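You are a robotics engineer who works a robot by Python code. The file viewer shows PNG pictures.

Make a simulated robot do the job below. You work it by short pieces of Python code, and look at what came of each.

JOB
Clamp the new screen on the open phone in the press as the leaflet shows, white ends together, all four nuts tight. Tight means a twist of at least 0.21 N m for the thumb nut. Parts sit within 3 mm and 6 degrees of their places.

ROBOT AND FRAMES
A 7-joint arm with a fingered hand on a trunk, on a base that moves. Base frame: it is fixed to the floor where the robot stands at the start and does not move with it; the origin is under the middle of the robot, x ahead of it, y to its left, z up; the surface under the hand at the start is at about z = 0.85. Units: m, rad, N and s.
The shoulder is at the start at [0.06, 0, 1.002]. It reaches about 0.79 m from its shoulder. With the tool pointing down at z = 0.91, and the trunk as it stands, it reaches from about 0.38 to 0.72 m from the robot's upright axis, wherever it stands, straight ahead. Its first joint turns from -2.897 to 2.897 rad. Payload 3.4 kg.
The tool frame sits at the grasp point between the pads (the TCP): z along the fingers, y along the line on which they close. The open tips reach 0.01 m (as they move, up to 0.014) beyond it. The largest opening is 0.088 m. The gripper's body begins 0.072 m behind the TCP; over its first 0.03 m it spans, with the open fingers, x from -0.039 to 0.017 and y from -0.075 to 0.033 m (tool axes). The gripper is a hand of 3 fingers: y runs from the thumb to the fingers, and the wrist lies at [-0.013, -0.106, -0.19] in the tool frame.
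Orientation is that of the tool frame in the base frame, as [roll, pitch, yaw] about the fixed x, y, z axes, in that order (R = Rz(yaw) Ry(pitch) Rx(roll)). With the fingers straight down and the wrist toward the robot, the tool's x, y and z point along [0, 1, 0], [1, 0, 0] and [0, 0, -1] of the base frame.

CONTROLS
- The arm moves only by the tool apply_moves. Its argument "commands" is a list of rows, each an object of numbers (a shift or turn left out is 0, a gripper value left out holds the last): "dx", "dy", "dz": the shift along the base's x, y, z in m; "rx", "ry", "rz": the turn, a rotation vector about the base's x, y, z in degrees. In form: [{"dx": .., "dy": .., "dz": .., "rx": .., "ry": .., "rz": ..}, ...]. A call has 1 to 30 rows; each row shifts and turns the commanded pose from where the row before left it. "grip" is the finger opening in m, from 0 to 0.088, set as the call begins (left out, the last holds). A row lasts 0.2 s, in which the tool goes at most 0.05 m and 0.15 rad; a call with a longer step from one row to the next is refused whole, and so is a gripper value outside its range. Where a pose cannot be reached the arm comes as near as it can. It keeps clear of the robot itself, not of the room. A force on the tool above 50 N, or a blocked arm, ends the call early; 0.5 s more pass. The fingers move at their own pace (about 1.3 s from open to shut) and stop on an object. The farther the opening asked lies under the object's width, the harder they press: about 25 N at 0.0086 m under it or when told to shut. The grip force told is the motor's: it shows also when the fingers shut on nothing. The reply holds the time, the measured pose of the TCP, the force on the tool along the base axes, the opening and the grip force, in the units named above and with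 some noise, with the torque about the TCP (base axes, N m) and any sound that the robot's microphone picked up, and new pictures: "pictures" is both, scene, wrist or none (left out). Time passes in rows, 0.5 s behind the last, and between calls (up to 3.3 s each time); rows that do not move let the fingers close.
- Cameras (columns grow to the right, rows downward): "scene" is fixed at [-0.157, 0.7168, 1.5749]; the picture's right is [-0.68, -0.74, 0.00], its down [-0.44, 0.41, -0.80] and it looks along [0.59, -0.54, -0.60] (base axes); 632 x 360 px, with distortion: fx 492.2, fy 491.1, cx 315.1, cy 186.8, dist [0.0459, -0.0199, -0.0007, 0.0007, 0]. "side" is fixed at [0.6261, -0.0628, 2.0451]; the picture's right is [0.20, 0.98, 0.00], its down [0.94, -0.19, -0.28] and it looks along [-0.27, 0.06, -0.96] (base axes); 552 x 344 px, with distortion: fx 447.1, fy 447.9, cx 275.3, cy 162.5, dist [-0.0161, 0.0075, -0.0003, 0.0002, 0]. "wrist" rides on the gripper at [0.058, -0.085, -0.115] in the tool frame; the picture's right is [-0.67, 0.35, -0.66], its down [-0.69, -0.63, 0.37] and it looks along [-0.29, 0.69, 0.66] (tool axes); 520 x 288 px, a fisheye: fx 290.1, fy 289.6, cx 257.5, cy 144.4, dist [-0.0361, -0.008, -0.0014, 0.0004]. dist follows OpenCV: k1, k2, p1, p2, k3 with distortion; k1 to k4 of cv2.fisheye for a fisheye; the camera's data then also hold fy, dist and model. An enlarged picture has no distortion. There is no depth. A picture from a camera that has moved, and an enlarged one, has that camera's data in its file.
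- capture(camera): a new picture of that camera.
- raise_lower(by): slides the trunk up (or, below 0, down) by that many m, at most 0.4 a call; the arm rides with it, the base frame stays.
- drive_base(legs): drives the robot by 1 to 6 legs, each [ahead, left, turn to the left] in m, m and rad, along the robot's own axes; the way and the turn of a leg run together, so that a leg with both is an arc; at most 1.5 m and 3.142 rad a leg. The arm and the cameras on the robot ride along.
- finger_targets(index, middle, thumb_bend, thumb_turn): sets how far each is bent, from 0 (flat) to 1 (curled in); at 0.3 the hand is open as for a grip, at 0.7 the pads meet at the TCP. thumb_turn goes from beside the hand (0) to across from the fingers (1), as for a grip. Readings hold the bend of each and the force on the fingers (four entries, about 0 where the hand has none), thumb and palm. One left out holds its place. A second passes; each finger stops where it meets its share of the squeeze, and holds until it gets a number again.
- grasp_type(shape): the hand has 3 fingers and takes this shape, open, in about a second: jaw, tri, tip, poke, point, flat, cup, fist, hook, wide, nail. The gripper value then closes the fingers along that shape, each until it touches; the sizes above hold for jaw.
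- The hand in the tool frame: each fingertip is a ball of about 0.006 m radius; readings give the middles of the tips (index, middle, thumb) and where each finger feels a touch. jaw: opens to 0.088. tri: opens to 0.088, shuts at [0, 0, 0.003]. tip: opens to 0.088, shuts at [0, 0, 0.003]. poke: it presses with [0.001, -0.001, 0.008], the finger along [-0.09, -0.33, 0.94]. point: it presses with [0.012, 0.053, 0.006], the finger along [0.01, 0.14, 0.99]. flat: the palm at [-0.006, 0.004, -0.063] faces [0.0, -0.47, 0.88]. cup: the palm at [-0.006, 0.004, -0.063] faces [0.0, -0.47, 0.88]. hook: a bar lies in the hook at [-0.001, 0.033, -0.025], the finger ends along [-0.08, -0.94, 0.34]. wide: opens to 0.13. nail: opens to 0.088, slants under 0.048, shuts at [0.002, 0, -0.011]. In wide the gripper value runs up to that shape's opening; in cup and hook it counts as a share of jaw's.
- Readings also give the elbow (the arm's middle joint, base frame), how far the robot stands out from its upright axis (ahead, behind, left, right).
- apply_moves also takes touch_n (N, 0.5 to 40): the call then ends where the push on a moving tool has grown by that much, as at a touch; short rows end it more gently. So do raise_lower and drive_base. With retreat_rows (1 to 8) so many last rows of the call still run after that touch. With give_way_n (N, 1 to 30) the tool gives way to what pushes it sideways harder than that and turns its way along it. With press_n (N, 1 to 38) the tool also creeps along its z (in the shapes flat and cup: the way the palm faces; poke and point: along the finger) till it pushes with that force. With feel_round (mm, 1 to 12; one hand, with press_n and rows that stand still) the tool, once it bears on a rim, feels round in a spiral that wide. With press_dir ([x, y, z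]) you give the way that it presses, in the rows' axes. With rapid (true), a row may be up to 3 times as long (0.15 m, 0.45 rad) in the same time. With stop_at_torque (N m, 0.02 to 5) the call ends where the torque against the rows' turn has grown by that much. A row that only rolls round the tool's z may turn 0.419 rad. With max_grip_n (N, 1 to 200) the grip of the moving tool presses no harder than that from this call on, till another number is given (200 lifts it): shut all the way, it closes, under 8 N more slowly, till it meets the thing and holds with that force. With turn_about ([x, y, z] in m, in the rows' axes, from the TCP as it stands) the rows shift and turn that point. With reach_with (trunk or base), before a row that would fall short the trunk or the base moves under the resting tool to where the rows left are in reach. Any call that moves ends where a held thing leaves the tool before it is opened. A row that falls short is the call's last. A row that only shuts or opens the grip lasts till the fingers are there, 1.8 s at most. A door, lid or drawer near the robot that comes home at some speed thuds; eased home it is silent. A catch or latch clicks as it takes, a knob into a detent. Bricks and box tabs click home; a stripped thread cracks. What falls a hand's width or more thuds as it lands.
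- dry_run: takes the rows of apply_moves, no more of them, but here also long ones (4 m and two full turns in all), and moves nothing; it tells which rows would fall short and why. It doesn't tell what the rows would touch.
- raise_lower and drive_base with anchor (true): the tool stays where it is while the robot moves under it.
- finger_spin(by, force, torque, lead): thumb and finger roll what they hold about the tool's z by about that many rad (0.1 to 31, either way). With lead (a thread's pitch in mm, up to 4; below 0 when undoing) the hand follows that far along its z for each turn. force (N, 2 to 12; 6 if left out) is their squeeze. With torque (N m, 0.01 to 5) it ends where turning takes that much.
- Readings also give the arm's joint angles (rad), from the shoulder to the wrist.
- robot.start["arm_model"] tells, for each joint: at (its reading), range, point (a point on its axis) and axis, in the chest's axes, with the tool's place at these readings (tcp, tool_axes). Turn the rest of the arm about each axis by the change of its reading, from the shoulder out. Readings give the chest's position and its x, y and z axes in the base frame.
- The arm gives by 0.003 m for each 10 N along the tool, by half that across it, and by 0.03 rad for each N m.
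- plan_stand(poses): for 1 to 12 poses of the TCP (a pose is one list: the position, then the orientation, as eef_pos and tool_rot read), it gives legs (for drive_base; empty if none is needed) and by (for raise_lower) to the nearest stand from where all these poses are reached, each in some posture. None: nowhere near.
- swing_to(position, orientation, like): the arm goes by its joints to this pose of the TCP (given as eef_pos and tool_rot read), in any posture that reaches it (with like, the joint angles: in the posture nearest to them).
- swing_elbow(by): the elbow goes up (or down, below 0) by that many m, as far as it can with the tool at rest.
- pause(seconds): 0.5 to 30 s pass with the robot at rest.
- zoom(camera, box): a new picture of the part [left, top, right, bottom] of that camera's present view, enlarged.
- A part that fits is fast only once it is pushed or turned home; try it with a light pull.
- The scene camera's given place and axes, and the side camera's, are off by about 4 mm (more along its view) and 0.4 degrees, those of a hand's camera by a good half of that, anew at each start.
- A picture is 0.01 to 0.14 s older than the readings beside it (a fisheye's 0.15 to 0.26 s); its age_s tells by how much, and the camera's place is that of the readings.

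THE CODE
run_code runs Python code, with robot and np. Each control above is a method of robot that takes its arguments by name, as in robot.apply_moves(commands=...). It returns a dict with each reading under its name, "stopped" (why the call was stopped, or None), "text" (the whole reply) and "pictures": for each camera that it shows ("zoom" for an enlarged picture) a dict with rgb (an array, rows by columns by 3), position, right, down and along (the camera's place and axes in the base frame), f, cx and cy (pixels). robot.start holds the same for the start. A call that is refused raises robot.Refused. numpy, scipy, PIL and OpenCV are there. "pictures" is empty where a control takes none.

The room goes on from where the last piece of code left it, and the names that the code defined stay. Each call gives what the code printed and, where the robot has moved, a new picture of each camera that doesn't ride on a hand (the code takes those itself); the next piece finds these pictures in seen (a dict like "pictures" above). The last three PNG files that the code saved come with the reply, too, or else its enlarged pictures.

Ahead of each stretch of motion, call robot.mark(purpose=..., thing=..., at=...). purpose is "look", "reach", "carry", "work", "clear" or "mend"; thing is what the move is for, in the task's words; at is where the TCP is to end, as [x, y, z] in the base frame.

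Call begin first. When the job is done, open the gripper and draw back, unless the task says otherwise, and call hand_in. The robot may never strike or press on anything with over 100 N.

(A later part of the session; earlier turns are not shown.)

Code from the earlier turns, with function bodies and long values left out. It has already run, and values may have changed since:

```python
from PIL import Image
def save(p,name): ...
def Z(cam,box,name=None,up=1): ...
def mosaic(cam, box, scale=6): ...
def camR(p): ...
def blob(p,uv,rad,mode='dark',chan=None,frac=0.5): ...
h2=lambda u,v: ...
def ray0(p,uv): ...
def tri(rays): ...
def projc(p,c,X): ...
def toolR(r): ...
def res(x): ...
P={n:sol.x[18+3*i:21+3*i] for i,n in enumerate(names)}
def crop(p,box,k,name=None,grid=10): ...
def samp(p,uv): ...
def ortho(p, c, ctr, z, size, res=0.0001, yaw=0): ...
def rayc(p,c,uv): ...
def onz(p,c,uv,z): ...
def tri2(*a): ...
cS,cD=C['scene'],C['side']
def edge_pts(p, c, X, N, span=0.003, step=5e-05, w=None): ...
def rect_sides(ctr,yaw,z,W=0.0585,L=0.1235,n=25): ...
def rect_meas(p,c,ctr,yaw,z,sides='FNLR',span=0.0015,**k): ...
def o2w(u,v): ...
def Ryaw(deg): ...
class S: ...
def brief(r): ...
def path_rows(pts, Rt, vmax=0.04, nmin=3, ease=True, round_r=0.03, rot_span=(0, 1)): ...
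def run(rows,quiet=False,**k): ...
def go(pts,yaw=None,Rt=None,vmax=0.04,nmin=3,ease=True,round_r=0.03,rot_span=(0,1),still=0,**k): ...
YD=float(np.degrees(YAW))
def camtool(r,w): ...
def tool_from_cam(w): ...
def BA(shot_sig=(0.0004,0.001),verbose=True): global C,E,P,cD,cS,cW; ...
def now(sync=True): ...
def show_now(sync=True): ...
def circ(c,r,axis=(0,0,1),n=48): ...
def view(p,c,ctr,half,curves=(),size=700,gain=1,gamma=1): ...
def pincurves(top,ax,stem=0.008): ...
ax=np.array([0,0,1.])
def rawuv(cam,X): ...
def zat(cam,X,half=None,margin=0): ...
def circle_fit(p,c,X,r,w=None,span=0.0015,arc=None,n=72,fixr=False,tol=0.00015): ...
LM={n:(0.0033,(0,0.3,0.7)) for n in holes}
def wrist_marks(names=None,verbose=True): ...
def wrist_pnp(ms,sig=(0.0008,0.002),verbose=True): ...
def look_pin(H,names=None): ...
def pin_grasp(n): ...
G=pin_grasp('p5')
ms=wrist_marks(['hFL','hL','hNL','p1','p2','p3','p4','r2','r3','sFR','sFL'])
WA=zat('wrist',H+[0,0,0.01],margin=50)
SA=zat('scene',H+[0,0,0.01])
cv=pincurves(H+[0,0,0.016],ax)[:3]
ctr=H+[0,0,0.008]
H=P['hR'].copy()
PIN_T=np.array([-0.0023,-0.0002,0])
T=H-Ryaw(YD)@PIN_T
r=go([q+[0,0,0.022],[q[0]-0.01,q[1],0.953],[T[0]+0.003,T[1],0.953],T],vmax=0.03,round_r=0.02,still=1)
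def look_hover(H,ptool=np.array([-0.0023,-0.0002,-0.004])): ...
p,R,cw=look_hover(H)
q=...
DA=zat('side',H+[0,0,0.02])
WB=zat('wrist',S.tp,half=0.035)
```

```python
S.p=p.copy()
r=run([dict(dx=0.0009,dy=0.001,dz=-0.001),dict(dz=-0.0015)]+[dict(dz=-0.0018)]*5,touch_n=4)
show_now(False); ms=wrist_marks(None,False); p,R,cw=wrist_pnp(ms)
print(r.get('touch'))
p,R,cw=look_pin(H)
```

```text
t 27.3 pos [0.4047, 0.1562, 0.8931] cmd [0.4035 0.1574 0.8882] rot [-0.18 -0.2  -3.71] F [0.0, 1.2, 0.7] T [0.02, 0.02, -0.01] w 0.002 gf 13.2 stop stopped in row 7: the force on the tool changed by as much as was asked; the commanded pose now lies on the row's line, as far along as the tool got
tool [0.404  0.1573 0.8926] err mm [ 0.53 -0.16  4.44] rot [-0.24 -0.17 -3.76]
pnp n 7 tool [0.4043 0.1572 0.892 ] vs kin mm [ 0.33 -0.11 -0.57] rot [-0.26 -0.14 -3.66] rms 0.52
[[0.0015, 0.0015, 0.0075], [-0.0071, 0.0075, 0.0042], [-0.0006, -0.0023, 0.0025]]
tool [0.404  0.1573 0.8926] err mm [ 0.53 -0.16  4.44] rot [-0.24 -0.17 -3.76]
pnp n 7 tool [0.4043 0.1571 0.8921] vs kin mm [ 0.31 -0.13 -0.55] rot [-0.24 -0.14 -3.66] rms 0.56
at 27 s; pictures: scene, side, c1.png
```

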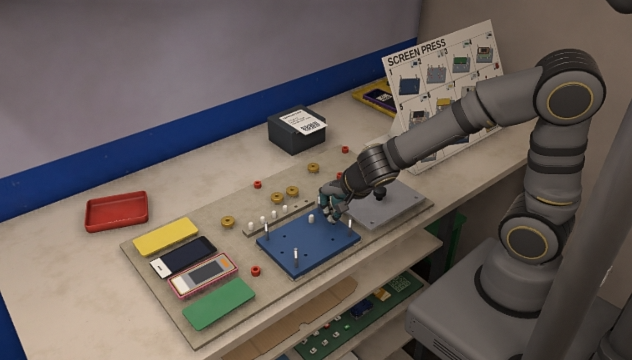

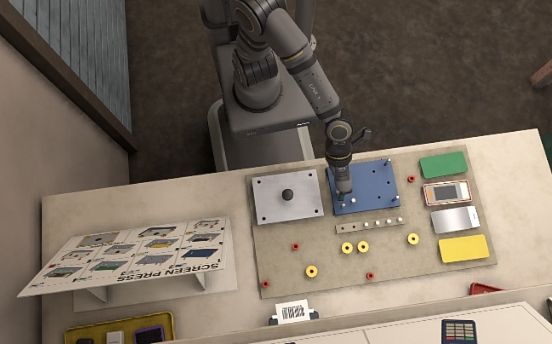

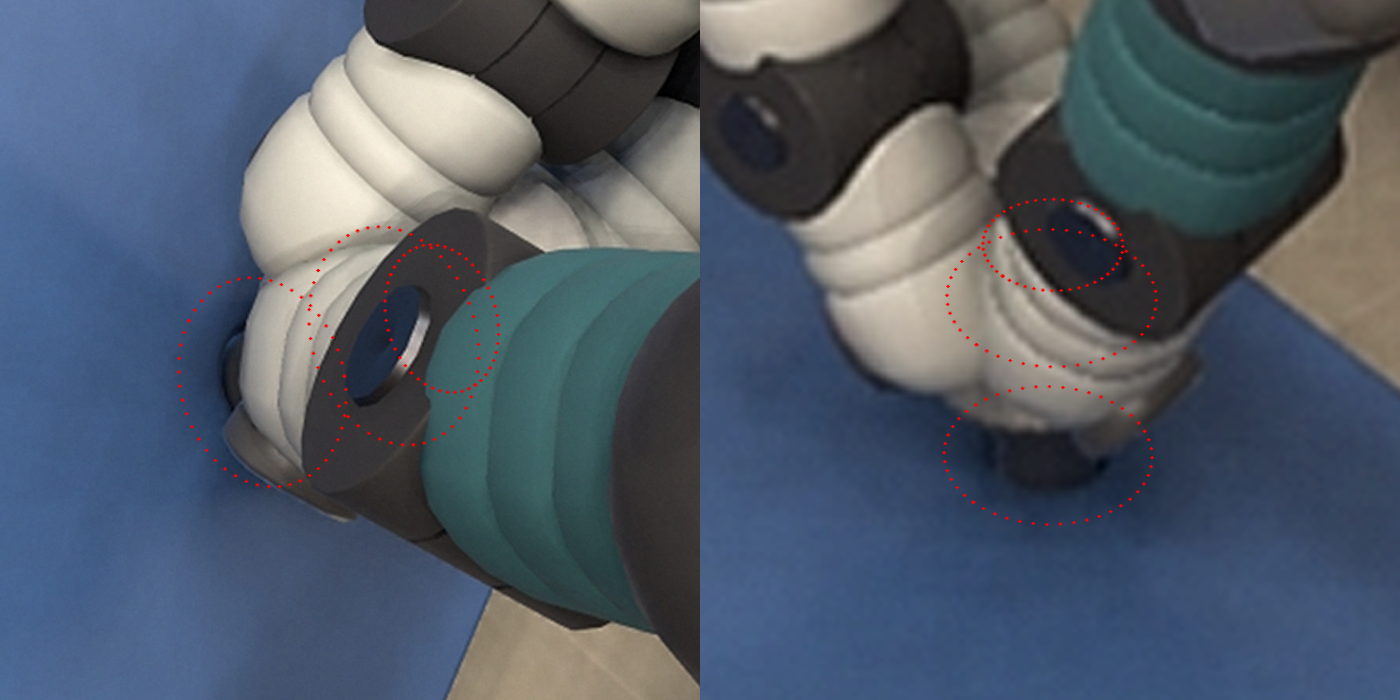

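```python
print(r['text'])
DA=zat('side',H+[0,0,0.02]); WB=zat('wrist',S.tp); SA=zat('scene',H+[0,0,0.01])
Image.fromarray(np.vstack([np.hstack([view(DA,cD,H+[0,0,0.015],0.025,gain=1.3),view(WB,cw,S.tp,0.02,gain=1.7)]),np.hstack([view(SA,cS,H+[0,0,0.015],0.025,gain=1.9),view(SA,cS,H+[0,0,0.004],0.01,gain=2.2)])])).save('c1.png')
```

```text
time_s: 27.3
eef_pos: [0.4047, 0.1562, 0.8931]
tool_rot: [3.138, 0.003, 1.506]
wrist_force: [0.0, 1.2, 0.7]
wrist_torque: [0.02, 0.02, -0.01]
grip_width: 0.002
grasp_force: 13.2
shape: jaw
bend: [0.72, 0.65, 0.69, 1.0]
finger forces: [8.6, 13.7, 0.0, 0.0, 10.6, 0.0]
fingertips: [[0.0045, 0.0016, 0.002], [-0.0093, 0.0114, 0.0043], [-0.0003, -0.0058, 0.002]]
touch: [[0.0015, 0.0015, 0.0075], [-0.0071, 0.0075, 0.0042], [-0.0006, -0.0023, 0.0025]]
joint angles: [-0.201, -0.031, 0.365, 2.325, -0.901, 0.463, 1.377]
elbow: [0.083, 0.0156, 1.2655]
joints allow a turn about the tool's z of: [2.967, -0.175]
trunk travel left (down, up): [-0.475, 0.115]
robot x, y, heading: [-0.0014, -0.0016, -0.004]
stands out: [0.447, 0.245, 0.243, 0.237]
chest position: [-0.0011, 0.0009, 1.0024]
chest axes: [[1.0, 0.0, 0.0005], [0.0, 1.0, -0.0009], [-0.0005, 0.0009, 1.0]]
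stopped in row 7: the force on the tool changed by as much as was asked; the commanded pose now lies on the row's line, as far along as the tool got
at 27 s; pictures: c1.png
```

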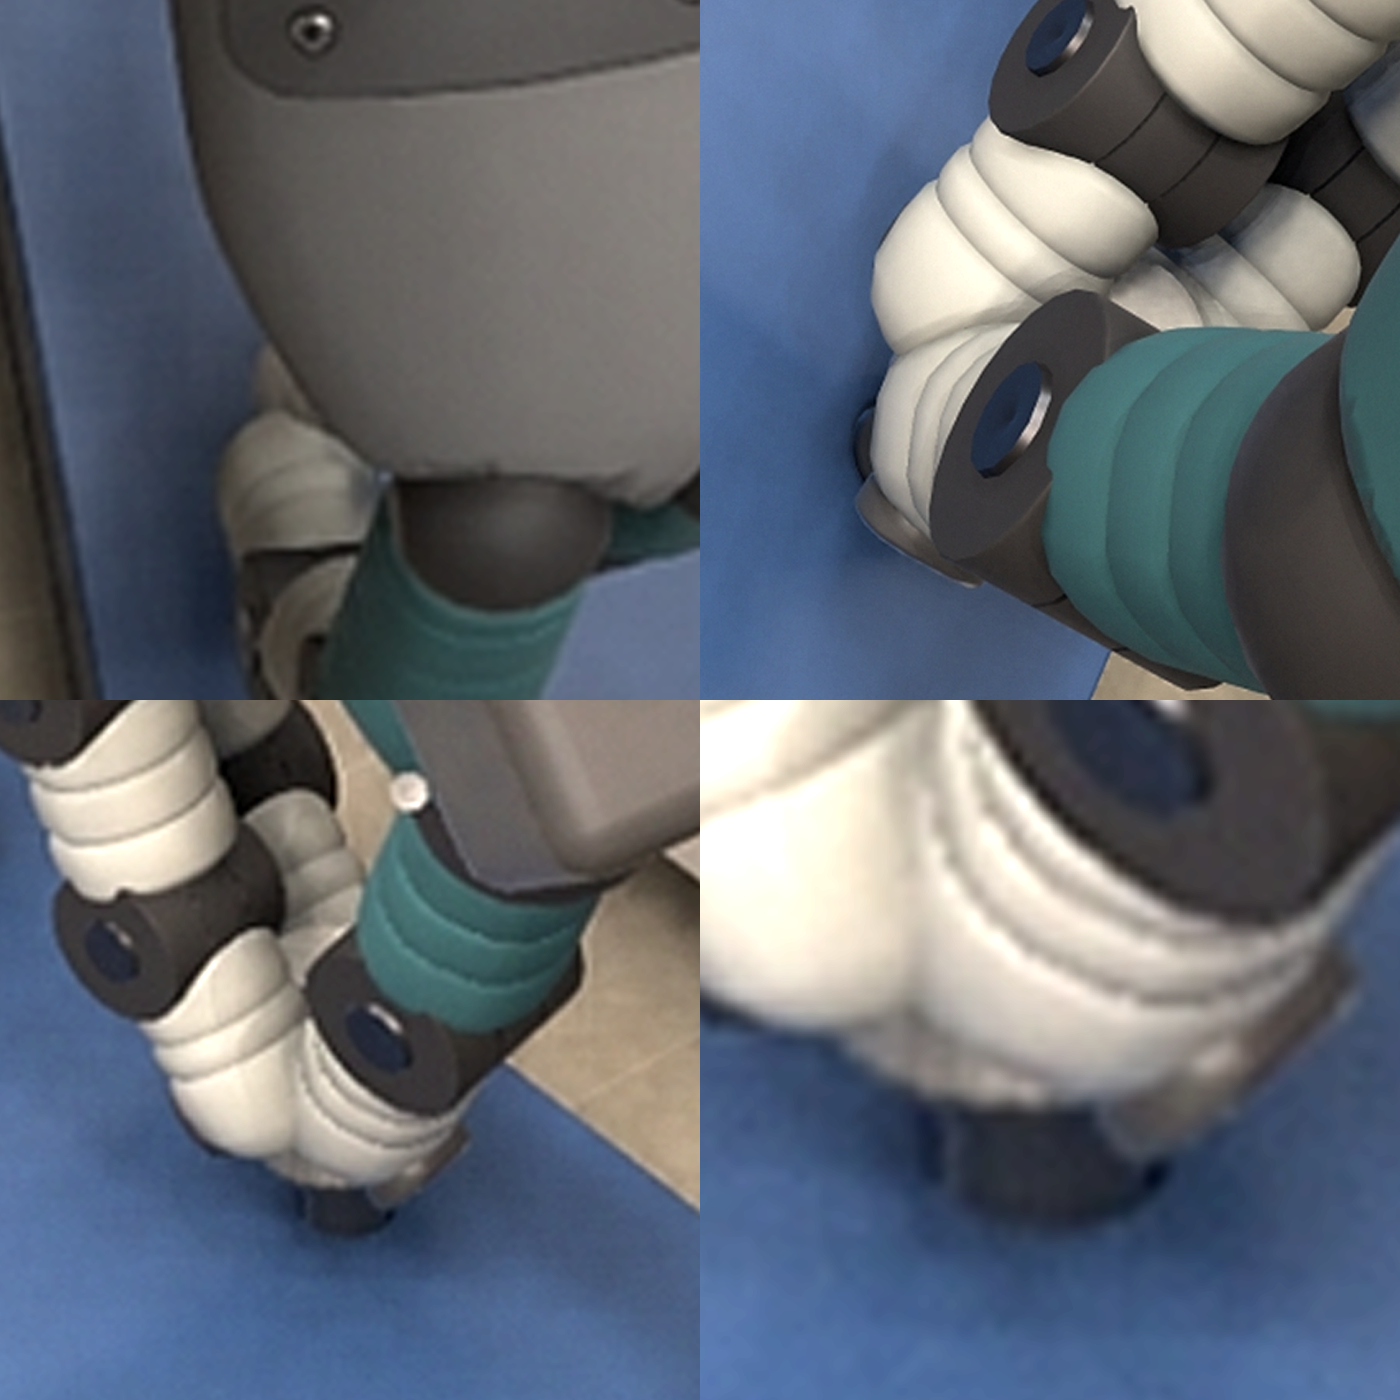

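```python
rows_=[]
for th,dep in((6,0.002),(12,0.0025),(18,0.003)):
    dirn=np.array([0.72,-0.69,0]); axx=np.cos(np.radians(th))*ax+np.sin(np.radians(th))*dirn
    top=H+axx*(0.024-dep)
    cv=[(circ(top,0.0043,axx),(255,0,0)),(circ(top-axx*0.003,0.006,axx),(0,160,0)),(circ(top-axx*0.016,0.006,axx),(255,0,0))]
    rows_.append(np.vstack([view(WB,cw,H+[0,0,0.014],0.017,cv,gain=1.5,size=650),view(SA,cS,H+[0,0,0.014],0.017,cv,gain=1.5,size=650)]))
Image.fromarray(np.hstack(rows_)).save('c1.png')
```

```text
at 27 s; pictures: c1.png
```

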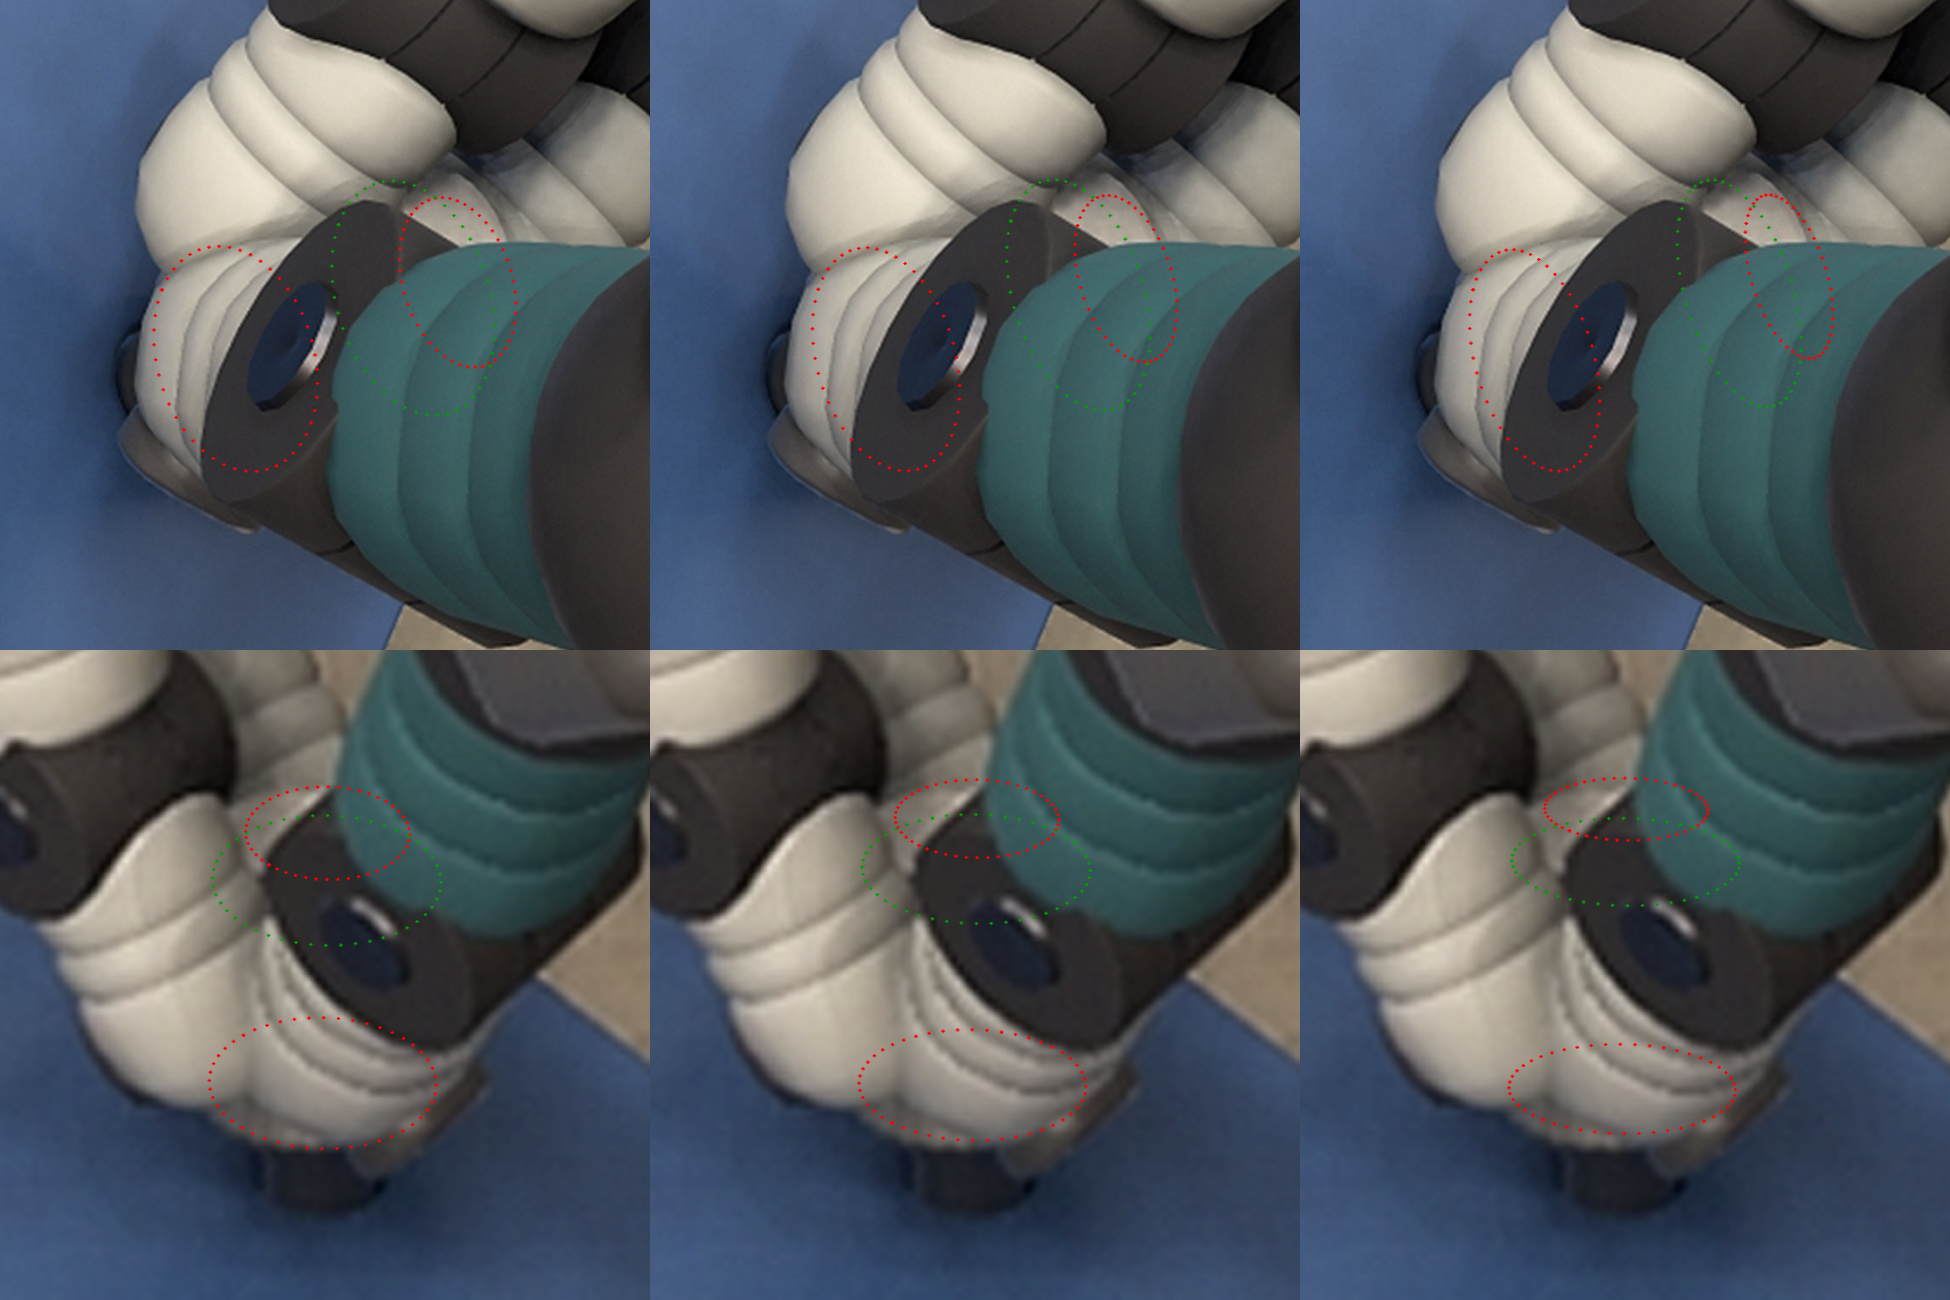

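View /workdir/runs/start0/c1.png

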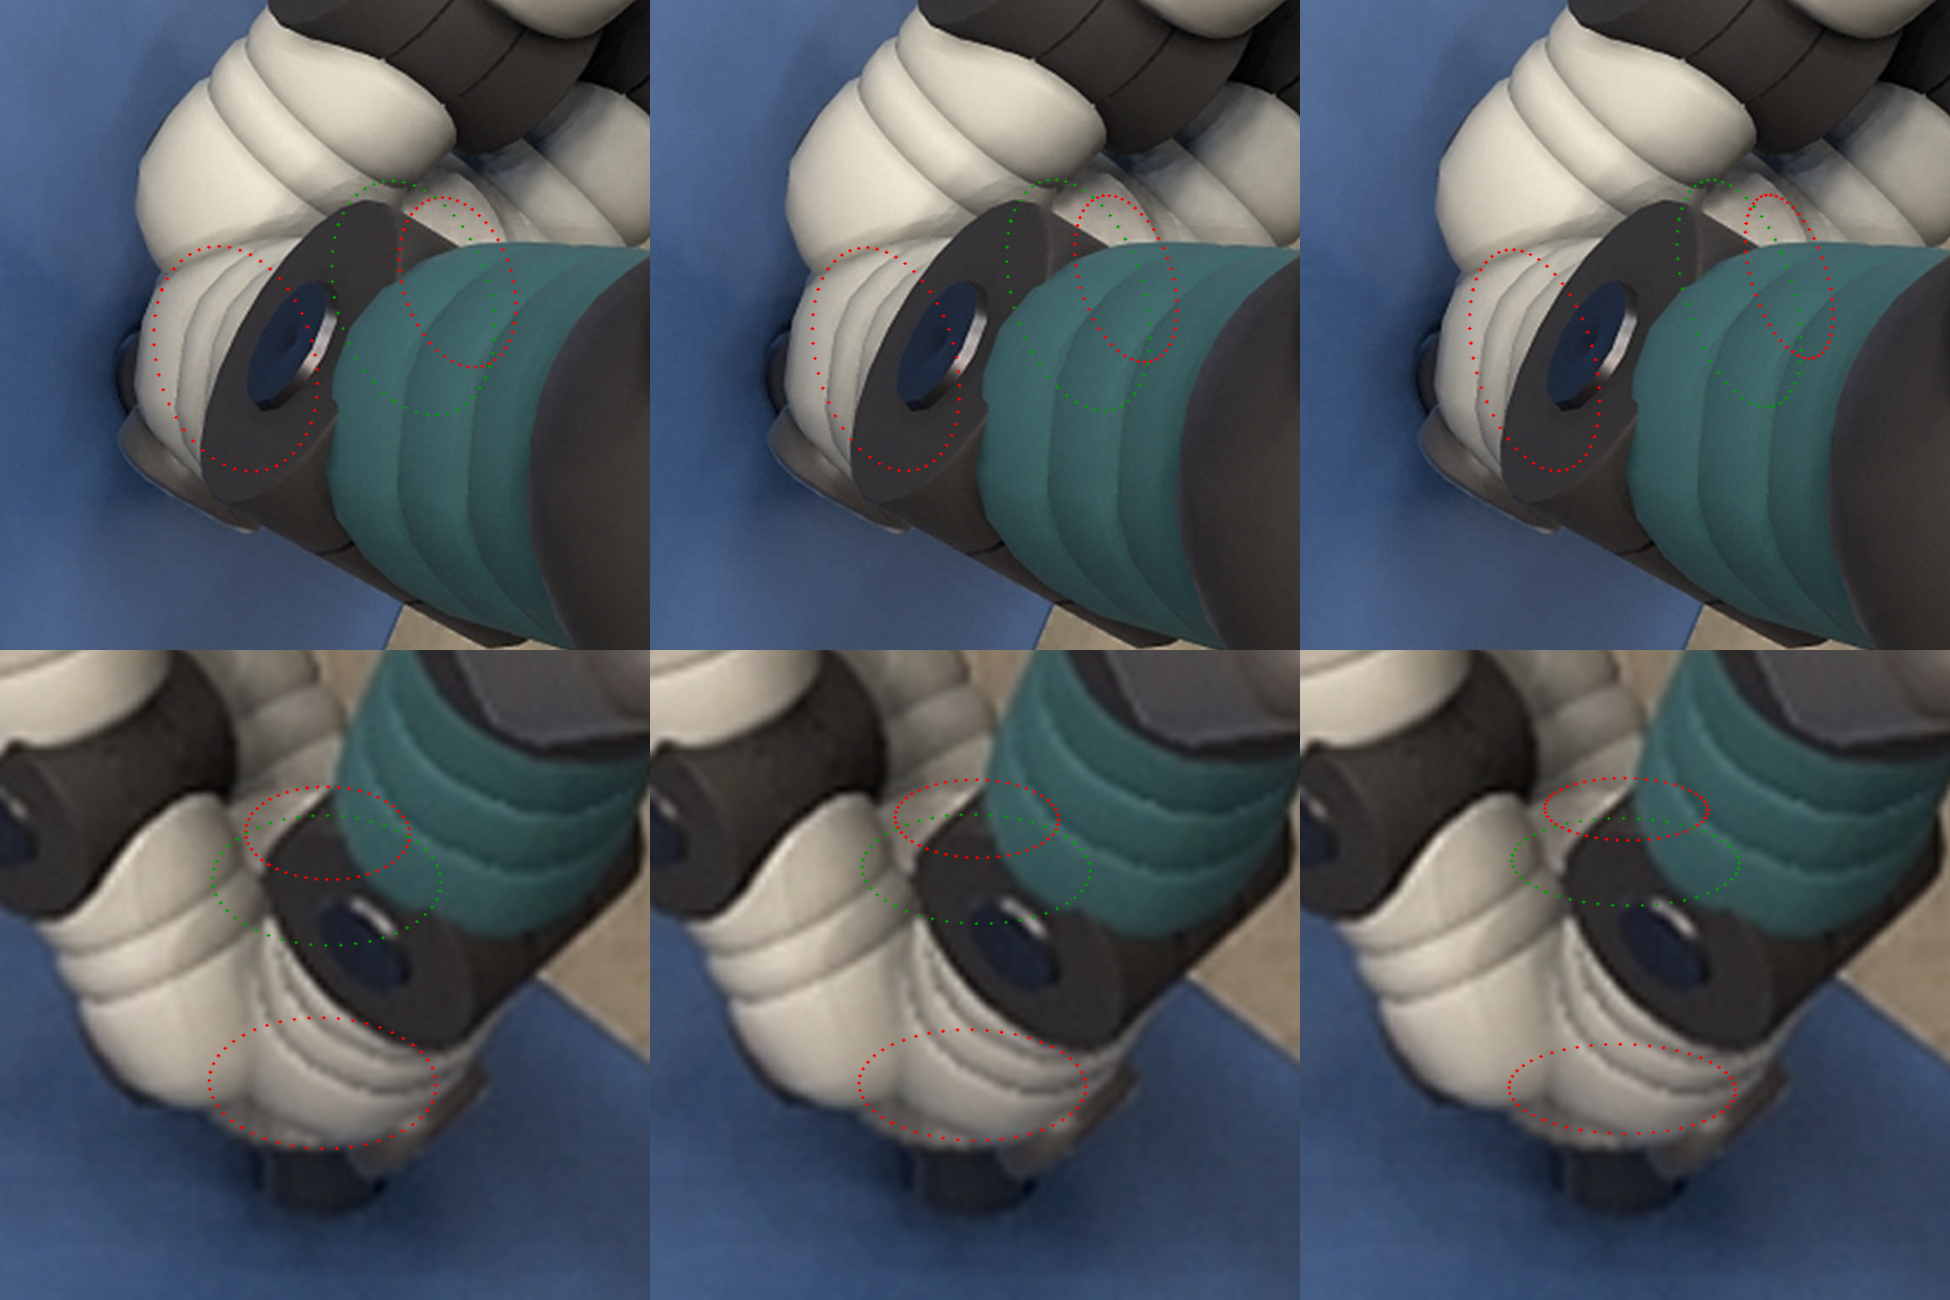

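```python
robot.mark(purpose='work',thing='press the second pin home',at=[0.4033,0.158,0.886])
S.p=p.copy()
r=run([dict(dx=-0.0006,dy=0.0005)]*2+[dict(dx=0.0)]*5,press_n=9,max_grip_n=10,grip=0.0)
print(r['text'])
p,R,cw=look_pin(H)
```

```text
t 29.0 pos [0.4032, 0.1593, 0.8905] cmd [0.4031 0.1581 0.8921] rot [-0.25 -0.54 -3.71] F [0.2, 0.8, 9.9] T [-0.04, -0.03, 0.01] w 0.0028 gf 9.5 stop None
time_s: 29.0
eef_pos: [0.4032, 0.1593, 0.8905]
tool_rot: [3.132, 0.004, 1.506]
wrist_force: [0.2, 0.8, 9.9]
mean force: [0.34, 0.6, 6.66]
wrist_torque: [-0.04, -0.03, 0.01]
grip_width: 0.0028
grasp_force: 9.5
shape: jaw
bend: [0.71, 0.66, 0.71, 1.0]
finger forces: [2.7, 10.6, 0.0, 0.0, 10.7, 0.0]
fingertips: [[0.0048, 0.0031, 0.0022], [-0.0109, 0.0098, 0.0028], [0.0009, -0.0051, 0.0023]]
touch: [[0.002, 0.0036, 0.0072], [-0.0083, 0.008, 0.0029], [-0.0005, -0.0014, 0.0022]]
joint angles: [-0.202, -0.023, 0.37, 2.332, -0.941, 0.457, 1.422]
elbow: [0.0831, 0.0138, 1.2638]
joints allow a turn about the tool's z of: [3.142, -0.175]
trunk travel left (down, up): [-0.475, 0.115]
robot x, y, heading: [-0.0014, -0.0016, -0.004]
stands out: [0.446, 0.245, 0.243, 0.236]
chest position: [-0.0006, -0.0005, 1.0016]
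chest axes: [[1.0, 0.0, 0.0011], [0.0, 1.0, -0.0007], [-0.0011, 0.0007, 1.0]]
tool [0.403  0.1582 0.8904] err mm [-0.08  0.09 -1.69] rot [-0.08 -0.39 -3.79]
pnp n 5 tool [0.4033 0.1581 0.8894] vs kin mm [ 0.24 -0.08 -0.96] rot [-0.11 -0.42 -3.65] rms 0.51
at 29 s; pictures: scene, side, c1.png
```

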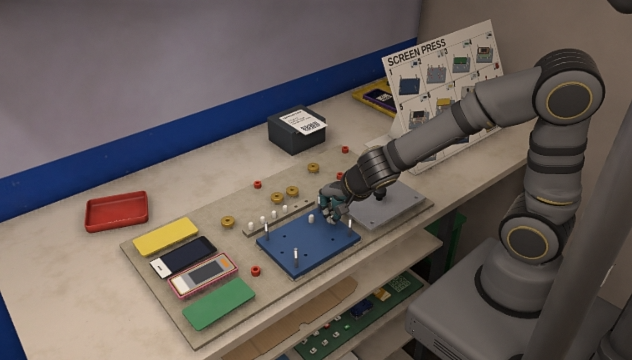

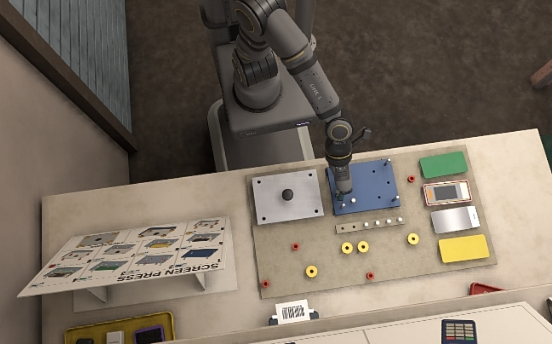

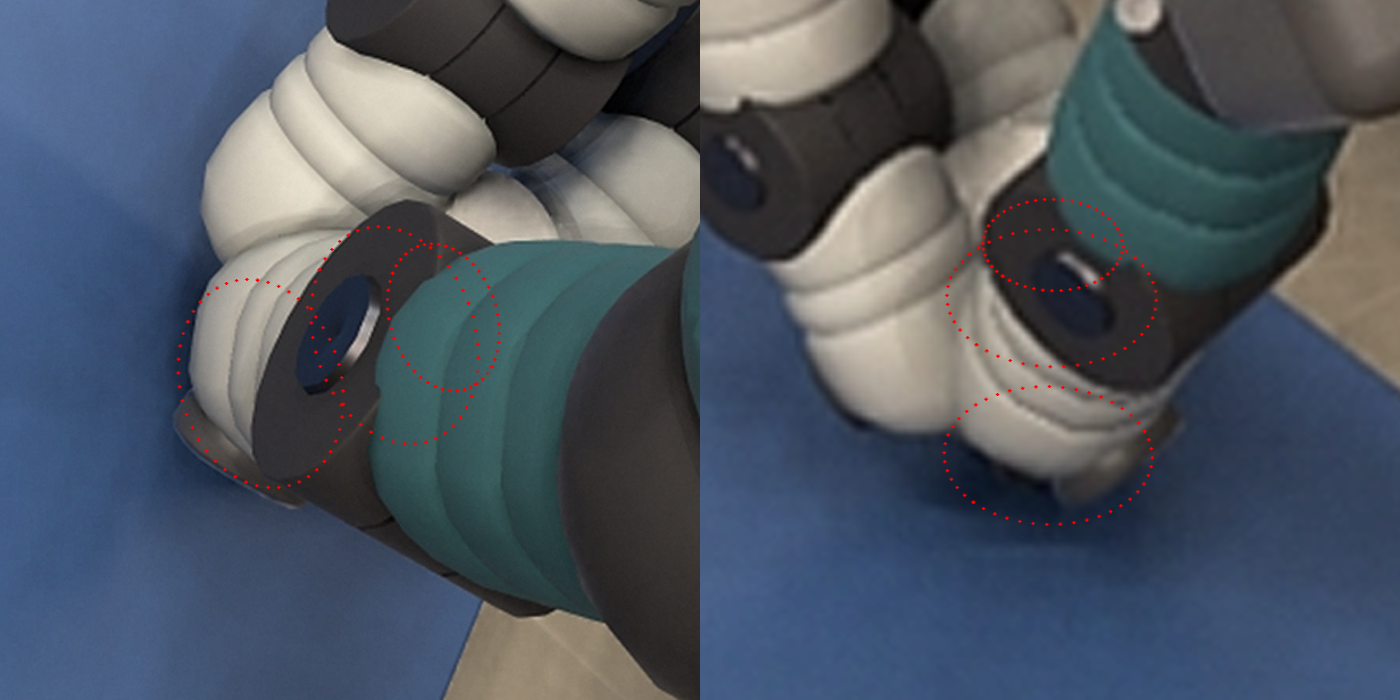

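```python
S.p=p.copy()
r=run([dict(dx=0.0)]*7,press_n=14,max_grip_n=12,grip=0.0)
print(r['text'])
p,R,cw=look_pin(H)
```

```text
t 30.7 pos [0.4017, 0.1596, 0.8865] cmd [0.4033 0.1581 0.8894] rot [-0.25 -0.6  -3.71] F [-1.7, 1.5, 11.7] T [-0.03, 0.01, 0.02] w 0.0031 gf 12.0 stop None
time_s: 30.7
eef_pos: [0.4017, 0.1596, 0.8865]
tool_rot: [3.131, 0.004, 1.506]
wrist_force: [-1.7, 1.5, 11.7]
mean force: [0.29, 1.23, 9.59]
wrist_torque: [-0.03, 0.01, 0.02]
grip_width: 0.0031
grasp_force: 12.0
shape: jaw
bend: [0.71, 0.65, 0.71, 1.0]
finger forces: [9.0, 15.9, 0.0, 0.0, 12.8, 0.0]
fingertips: [[0.0048, 0.0031, 0.0022], [-0.0099, 0.0114, 0.0041], [0.0, -0.0045, 0.0028]]
touch: [[0.0016, 0.0029, 0.008], [-0.008, 0.0087, 0.0042], [-0.0022, -0.0012, 0.0021]]
joint angles: [-0.204, -0.01, 0.372, 2.337, -0.979, 0.452, 1.463]
elbow: [0.0857, 0.0193, 1.2586]
joints allow a turn about the tool's z of: [3.142, -0.175]
trunk travel left (down, up): [-0.475, 0.115]
robot x, y, heading: [-0.0014, -0.0016, -0.004]
stands out: [0.446, 0.245, 0.244, 0.236]
chest position: [-0.0008, -0.0005, 1.0017]
chest axes: [[1.0, 0.0, 0.0013], [0.0, 1.0, -0.0006], [-0.0013, 0.0006, 1.0]]
heard: snap
tool [0.4017 0.159  0.8861] err mm [-1.57  0.87 -3.3 ] rot [-0.21 -0.6  -3.82]
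pnp n 7 tool [0.4031 0.1586 0.8849] vs kin mm [ 1.4  -0.42 -1.15] rot [-0.15 -0.54 -3.68] rms 0.81
at 31 s; pictures: scene, side, c1.png
```

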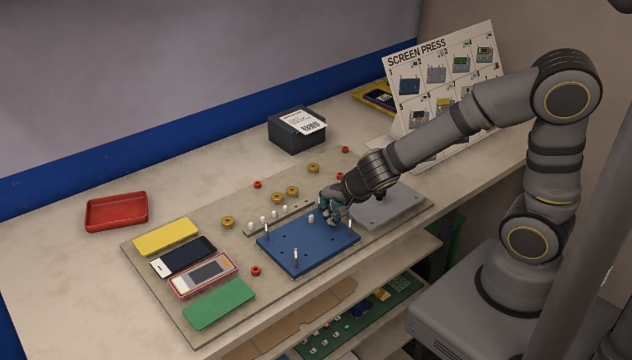

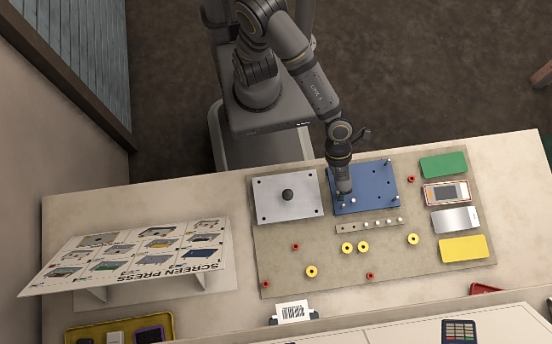

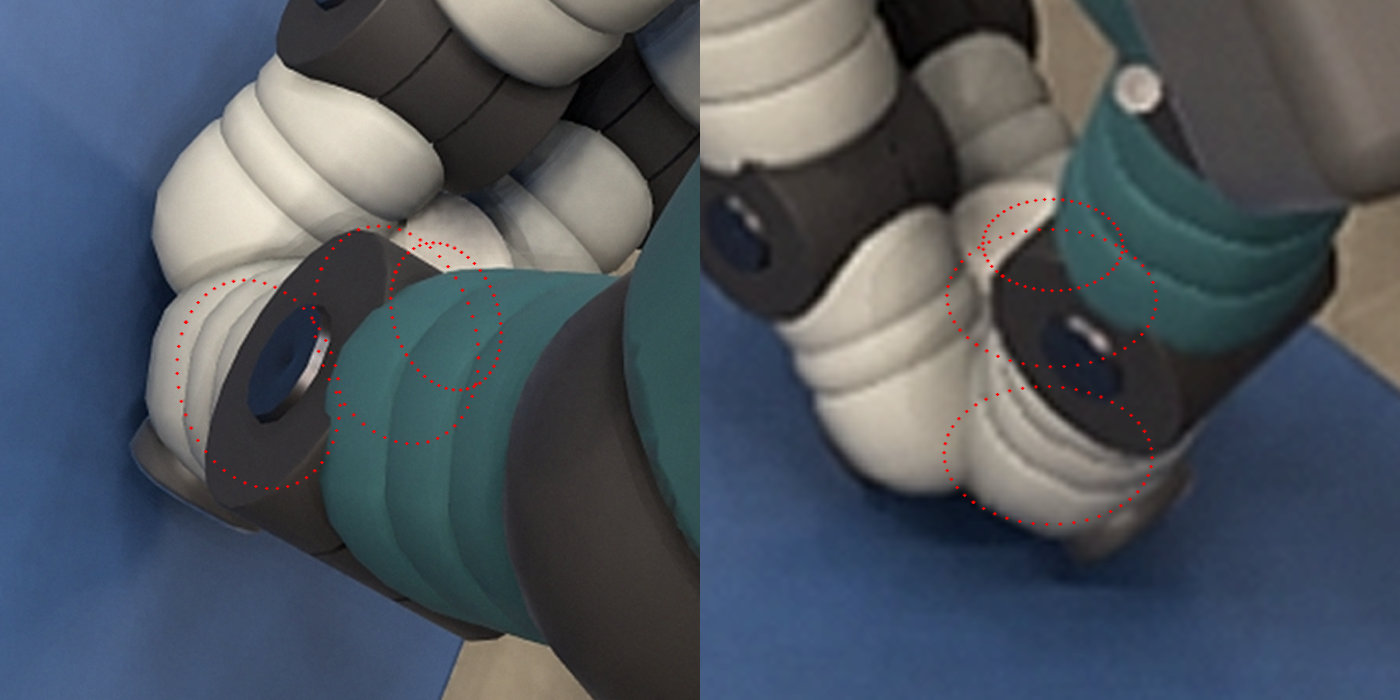

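```python
robot.mark(purpose='clear',thing='second pin',at=[0.403,0.158,0.905])
S.p=p.copy()
r=run([dict(dz=0.002,dy=-0.0006),dict(dz=0.0022,dy=-0.0006)])
S.p=p.copy()+[0,-0.0012,0.0005]
H2=H.copy(); H=P['hFR'].copy()
G=H+Ryaw(YD)@[0.0025,-0.0005,0]; G[2]=0.8885
robot.mark(purpose='mend',thing='first pin, which stands high',at=G.tolist())
rows=[dict(dx=0.0)]*2+path_rows([S.p+[0,0,0.026],G+[0,0,0.023],G+[0,0,0.014]],Ryaw(YD),vmax=0.02,round_r=0.012)+[dict(dx=0.0)]
r=run(rows,grip=0.028)
show_now(False); ms=wrist_marks(None,False); p,R,cw=wrist_pnp(ms)
SA=zat('scene',H2+[0,0,0.01]); DA=zat('side',H2)
cv=pincurves(H2+[0,0,0.016],ax)[:3]; cv1=pincurves(H+[0,0,0.016],ax)[:3]
WA=zat('wrist',H+[0,0,0.01])
Image.fromarray(np.vstack([np.hstack([view(SA,cS,H2+[0,0,0.008],0.02,cv,gain=1.2),view(DA,cD,H2+[0,0,0.008],0.02,cv,gain=1)]),np.hstack([view(SA,cS,H+[0,0,0.008],0.02,cv1,gain=1.2),view(WA,cw,H+[0,0,0.008],0.02,cv1,gain=1.2)])])).save('c1.png')
```

```text
t 31.5 pos [0.4015, 0.1592, 0.887] cmd [0.4031 0.1574 0.8891] rot [-0.24 -0.31 -3.71] F [-1.4, 2.8, 3.7] T [0.03, -0.03, 0.02] w 0.003 gf 12.2 stop None
t 35.0 pos [0.4405, 0.1866, 0.9012] cmd [0.441  0.1872 0.9025] rot [-0.29 -0.2  -3.71] F [-0.3, 0.5, 0.2] T [0.02, 0.03, 0.03] w 0.025 gf 0.1 stop None
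tool [0.4401 0.1863 0.9012] err mm [-0.91 -0.85 -1.25] rot [-0.22 -0.15 -3.76]
pnp n 9 tool [0.4402 0.1866 0.9011] vs kin mm [ 0.16  0.27 -0.17] rot [-0.06 -0.07 -3.68] rms 0.72
at 35 s; pictures: scene, side, c1.png
```

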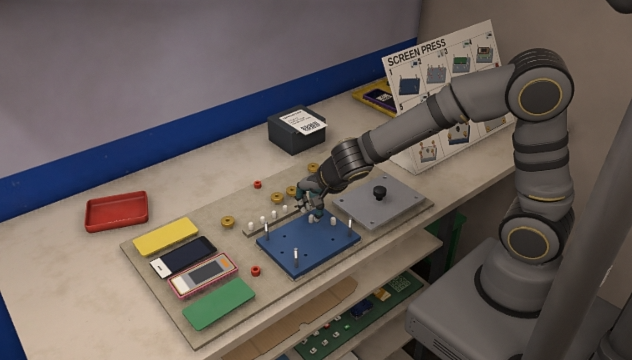

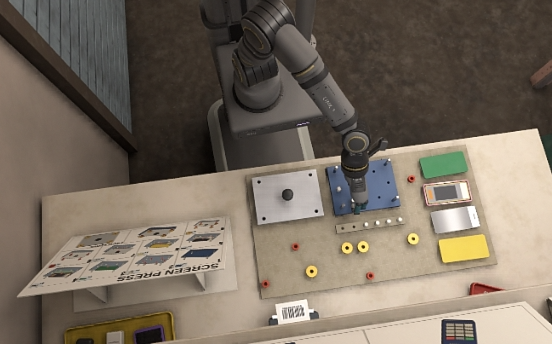

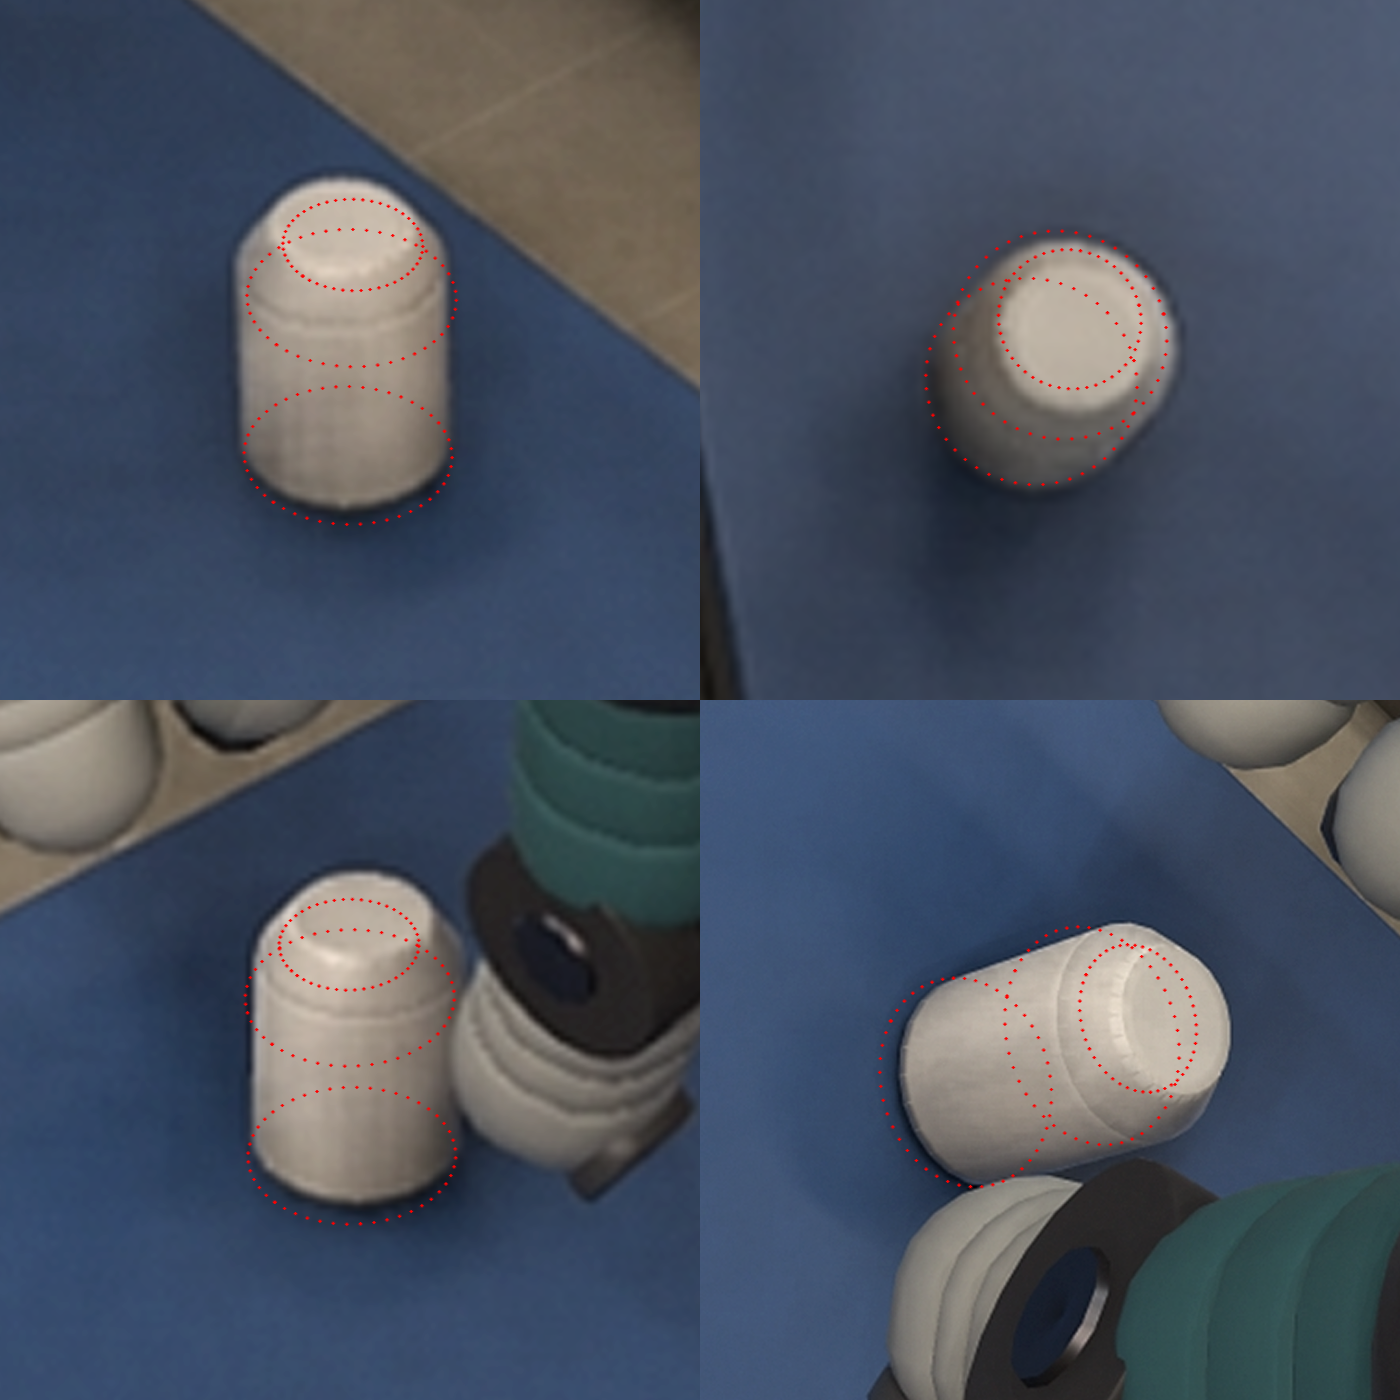

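```python
print(r['fingertips'])
th=np.array(r['fingertips'][2]); S.p=p.copy(); S.R=R.copy()
def thumb_over(H,th,z): 
    T=H-Ryaw(YD)@np.array([th[0],th[1],0]); T[2]=z; return T
T=thumb_over(H+[0.0002,-0.0007,0],th,0.9035)
robot.mark(purpose='work',thing='press the first pin fully home with the thumb',at=[T[0],T[1],0.9])
r=go([S.p+[0.002,0,0.005],T+[-0.002,0,0.0025],T],yaw=YD,vmax=0.015,round_r=0.004)
r=run([dict(dx=0.0)]*6,press_n=16)
print(r['text'])
p,R,cw=look_pin(H)
```

```text
[[0.0049, 0.0187, 0.004], [-0.0092, 0.02, 0.0031], [-0.001, -0.0202, 0.0036]]
t 36.0 pos [0.4625, 0.1834, 0.9043] cmd [0.4617 0.1837 0.9035] rot [-0.35 -0.08 -3.71] F [0.1, 0.7, 0.1] T [0.04, -0.04, -0.02] w 0.025 gf 0.1 stop None
t 37.5 pos [0.4594, 0.1855, 0.8979] cmd [0.4617 0.1837 0.9035] rot [ 0.17  0.09 -3.48] F [-2.4, -0.1, 14.8] T [0.05, 0.36, 0.0] w 0.0292 gf 0.1 stop None
time_s: 37.5
eef_pos: [0.4594, 0.1855, 0.8979]
tool_rot: [-3.14, -0.003, 1.51]
wrist_force: [-2.4, -0.1, 14.8]
mean force: [-1.39, 0.78, 11.52]
wrist_torque: [0.05, 0.36, 0.0]
grip_width: 0.0292
grasp_force: 0.1
shape: jaw
bend: [0.57, 0.57, 0.55, 1.0]
finger forces: [0.0, 0.0, 0.1, 0.0, 17.5, 0.0]
fingertips: [[0.0049, 0.0187, 0.004], [-0.0092, 0.02, 0.0031], [0.0001, -0.021, 0.002]]
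touch: [-, -, [-0.0006, -0.0226, 0.0079]]
joint angles: [-0.215, 0.188, 0.347, 2.059, -0.909, 0.527, 1.319]
elbow: [0.1379, 0.027, 1.2523]
joints allow a turn about the tool's z of: [2.443, -0.175]
trunk travel left (down, up): [-0.475, 0.115]
robot x, y, heading: [-0.0014, -0.0016, -0.004]
stands out: [0.512, 0.245, 0.268, 0.236]
chest position: [-0.0006, 0.0002, 1.0015]
chest axes: [[1.0, 0.0, 0.0016], [0.0, 1.0, -0.0005], [-0.0016, 0.0005, 1.0]]
tool [0.4597 0.1849 0.8974] err mm [-2.04  1.18 -6.11] rot [ 0.08  0.08 -3.6 ]
pnp n 10 tool [0.4608 0.1842 0.896 ] vs kin mm [ 1.11 -0.62 -1.37] rot [ 0.27  0.09 -3.49] rms 0.9
at 38 s; pictures: scene, side, c1.png
```

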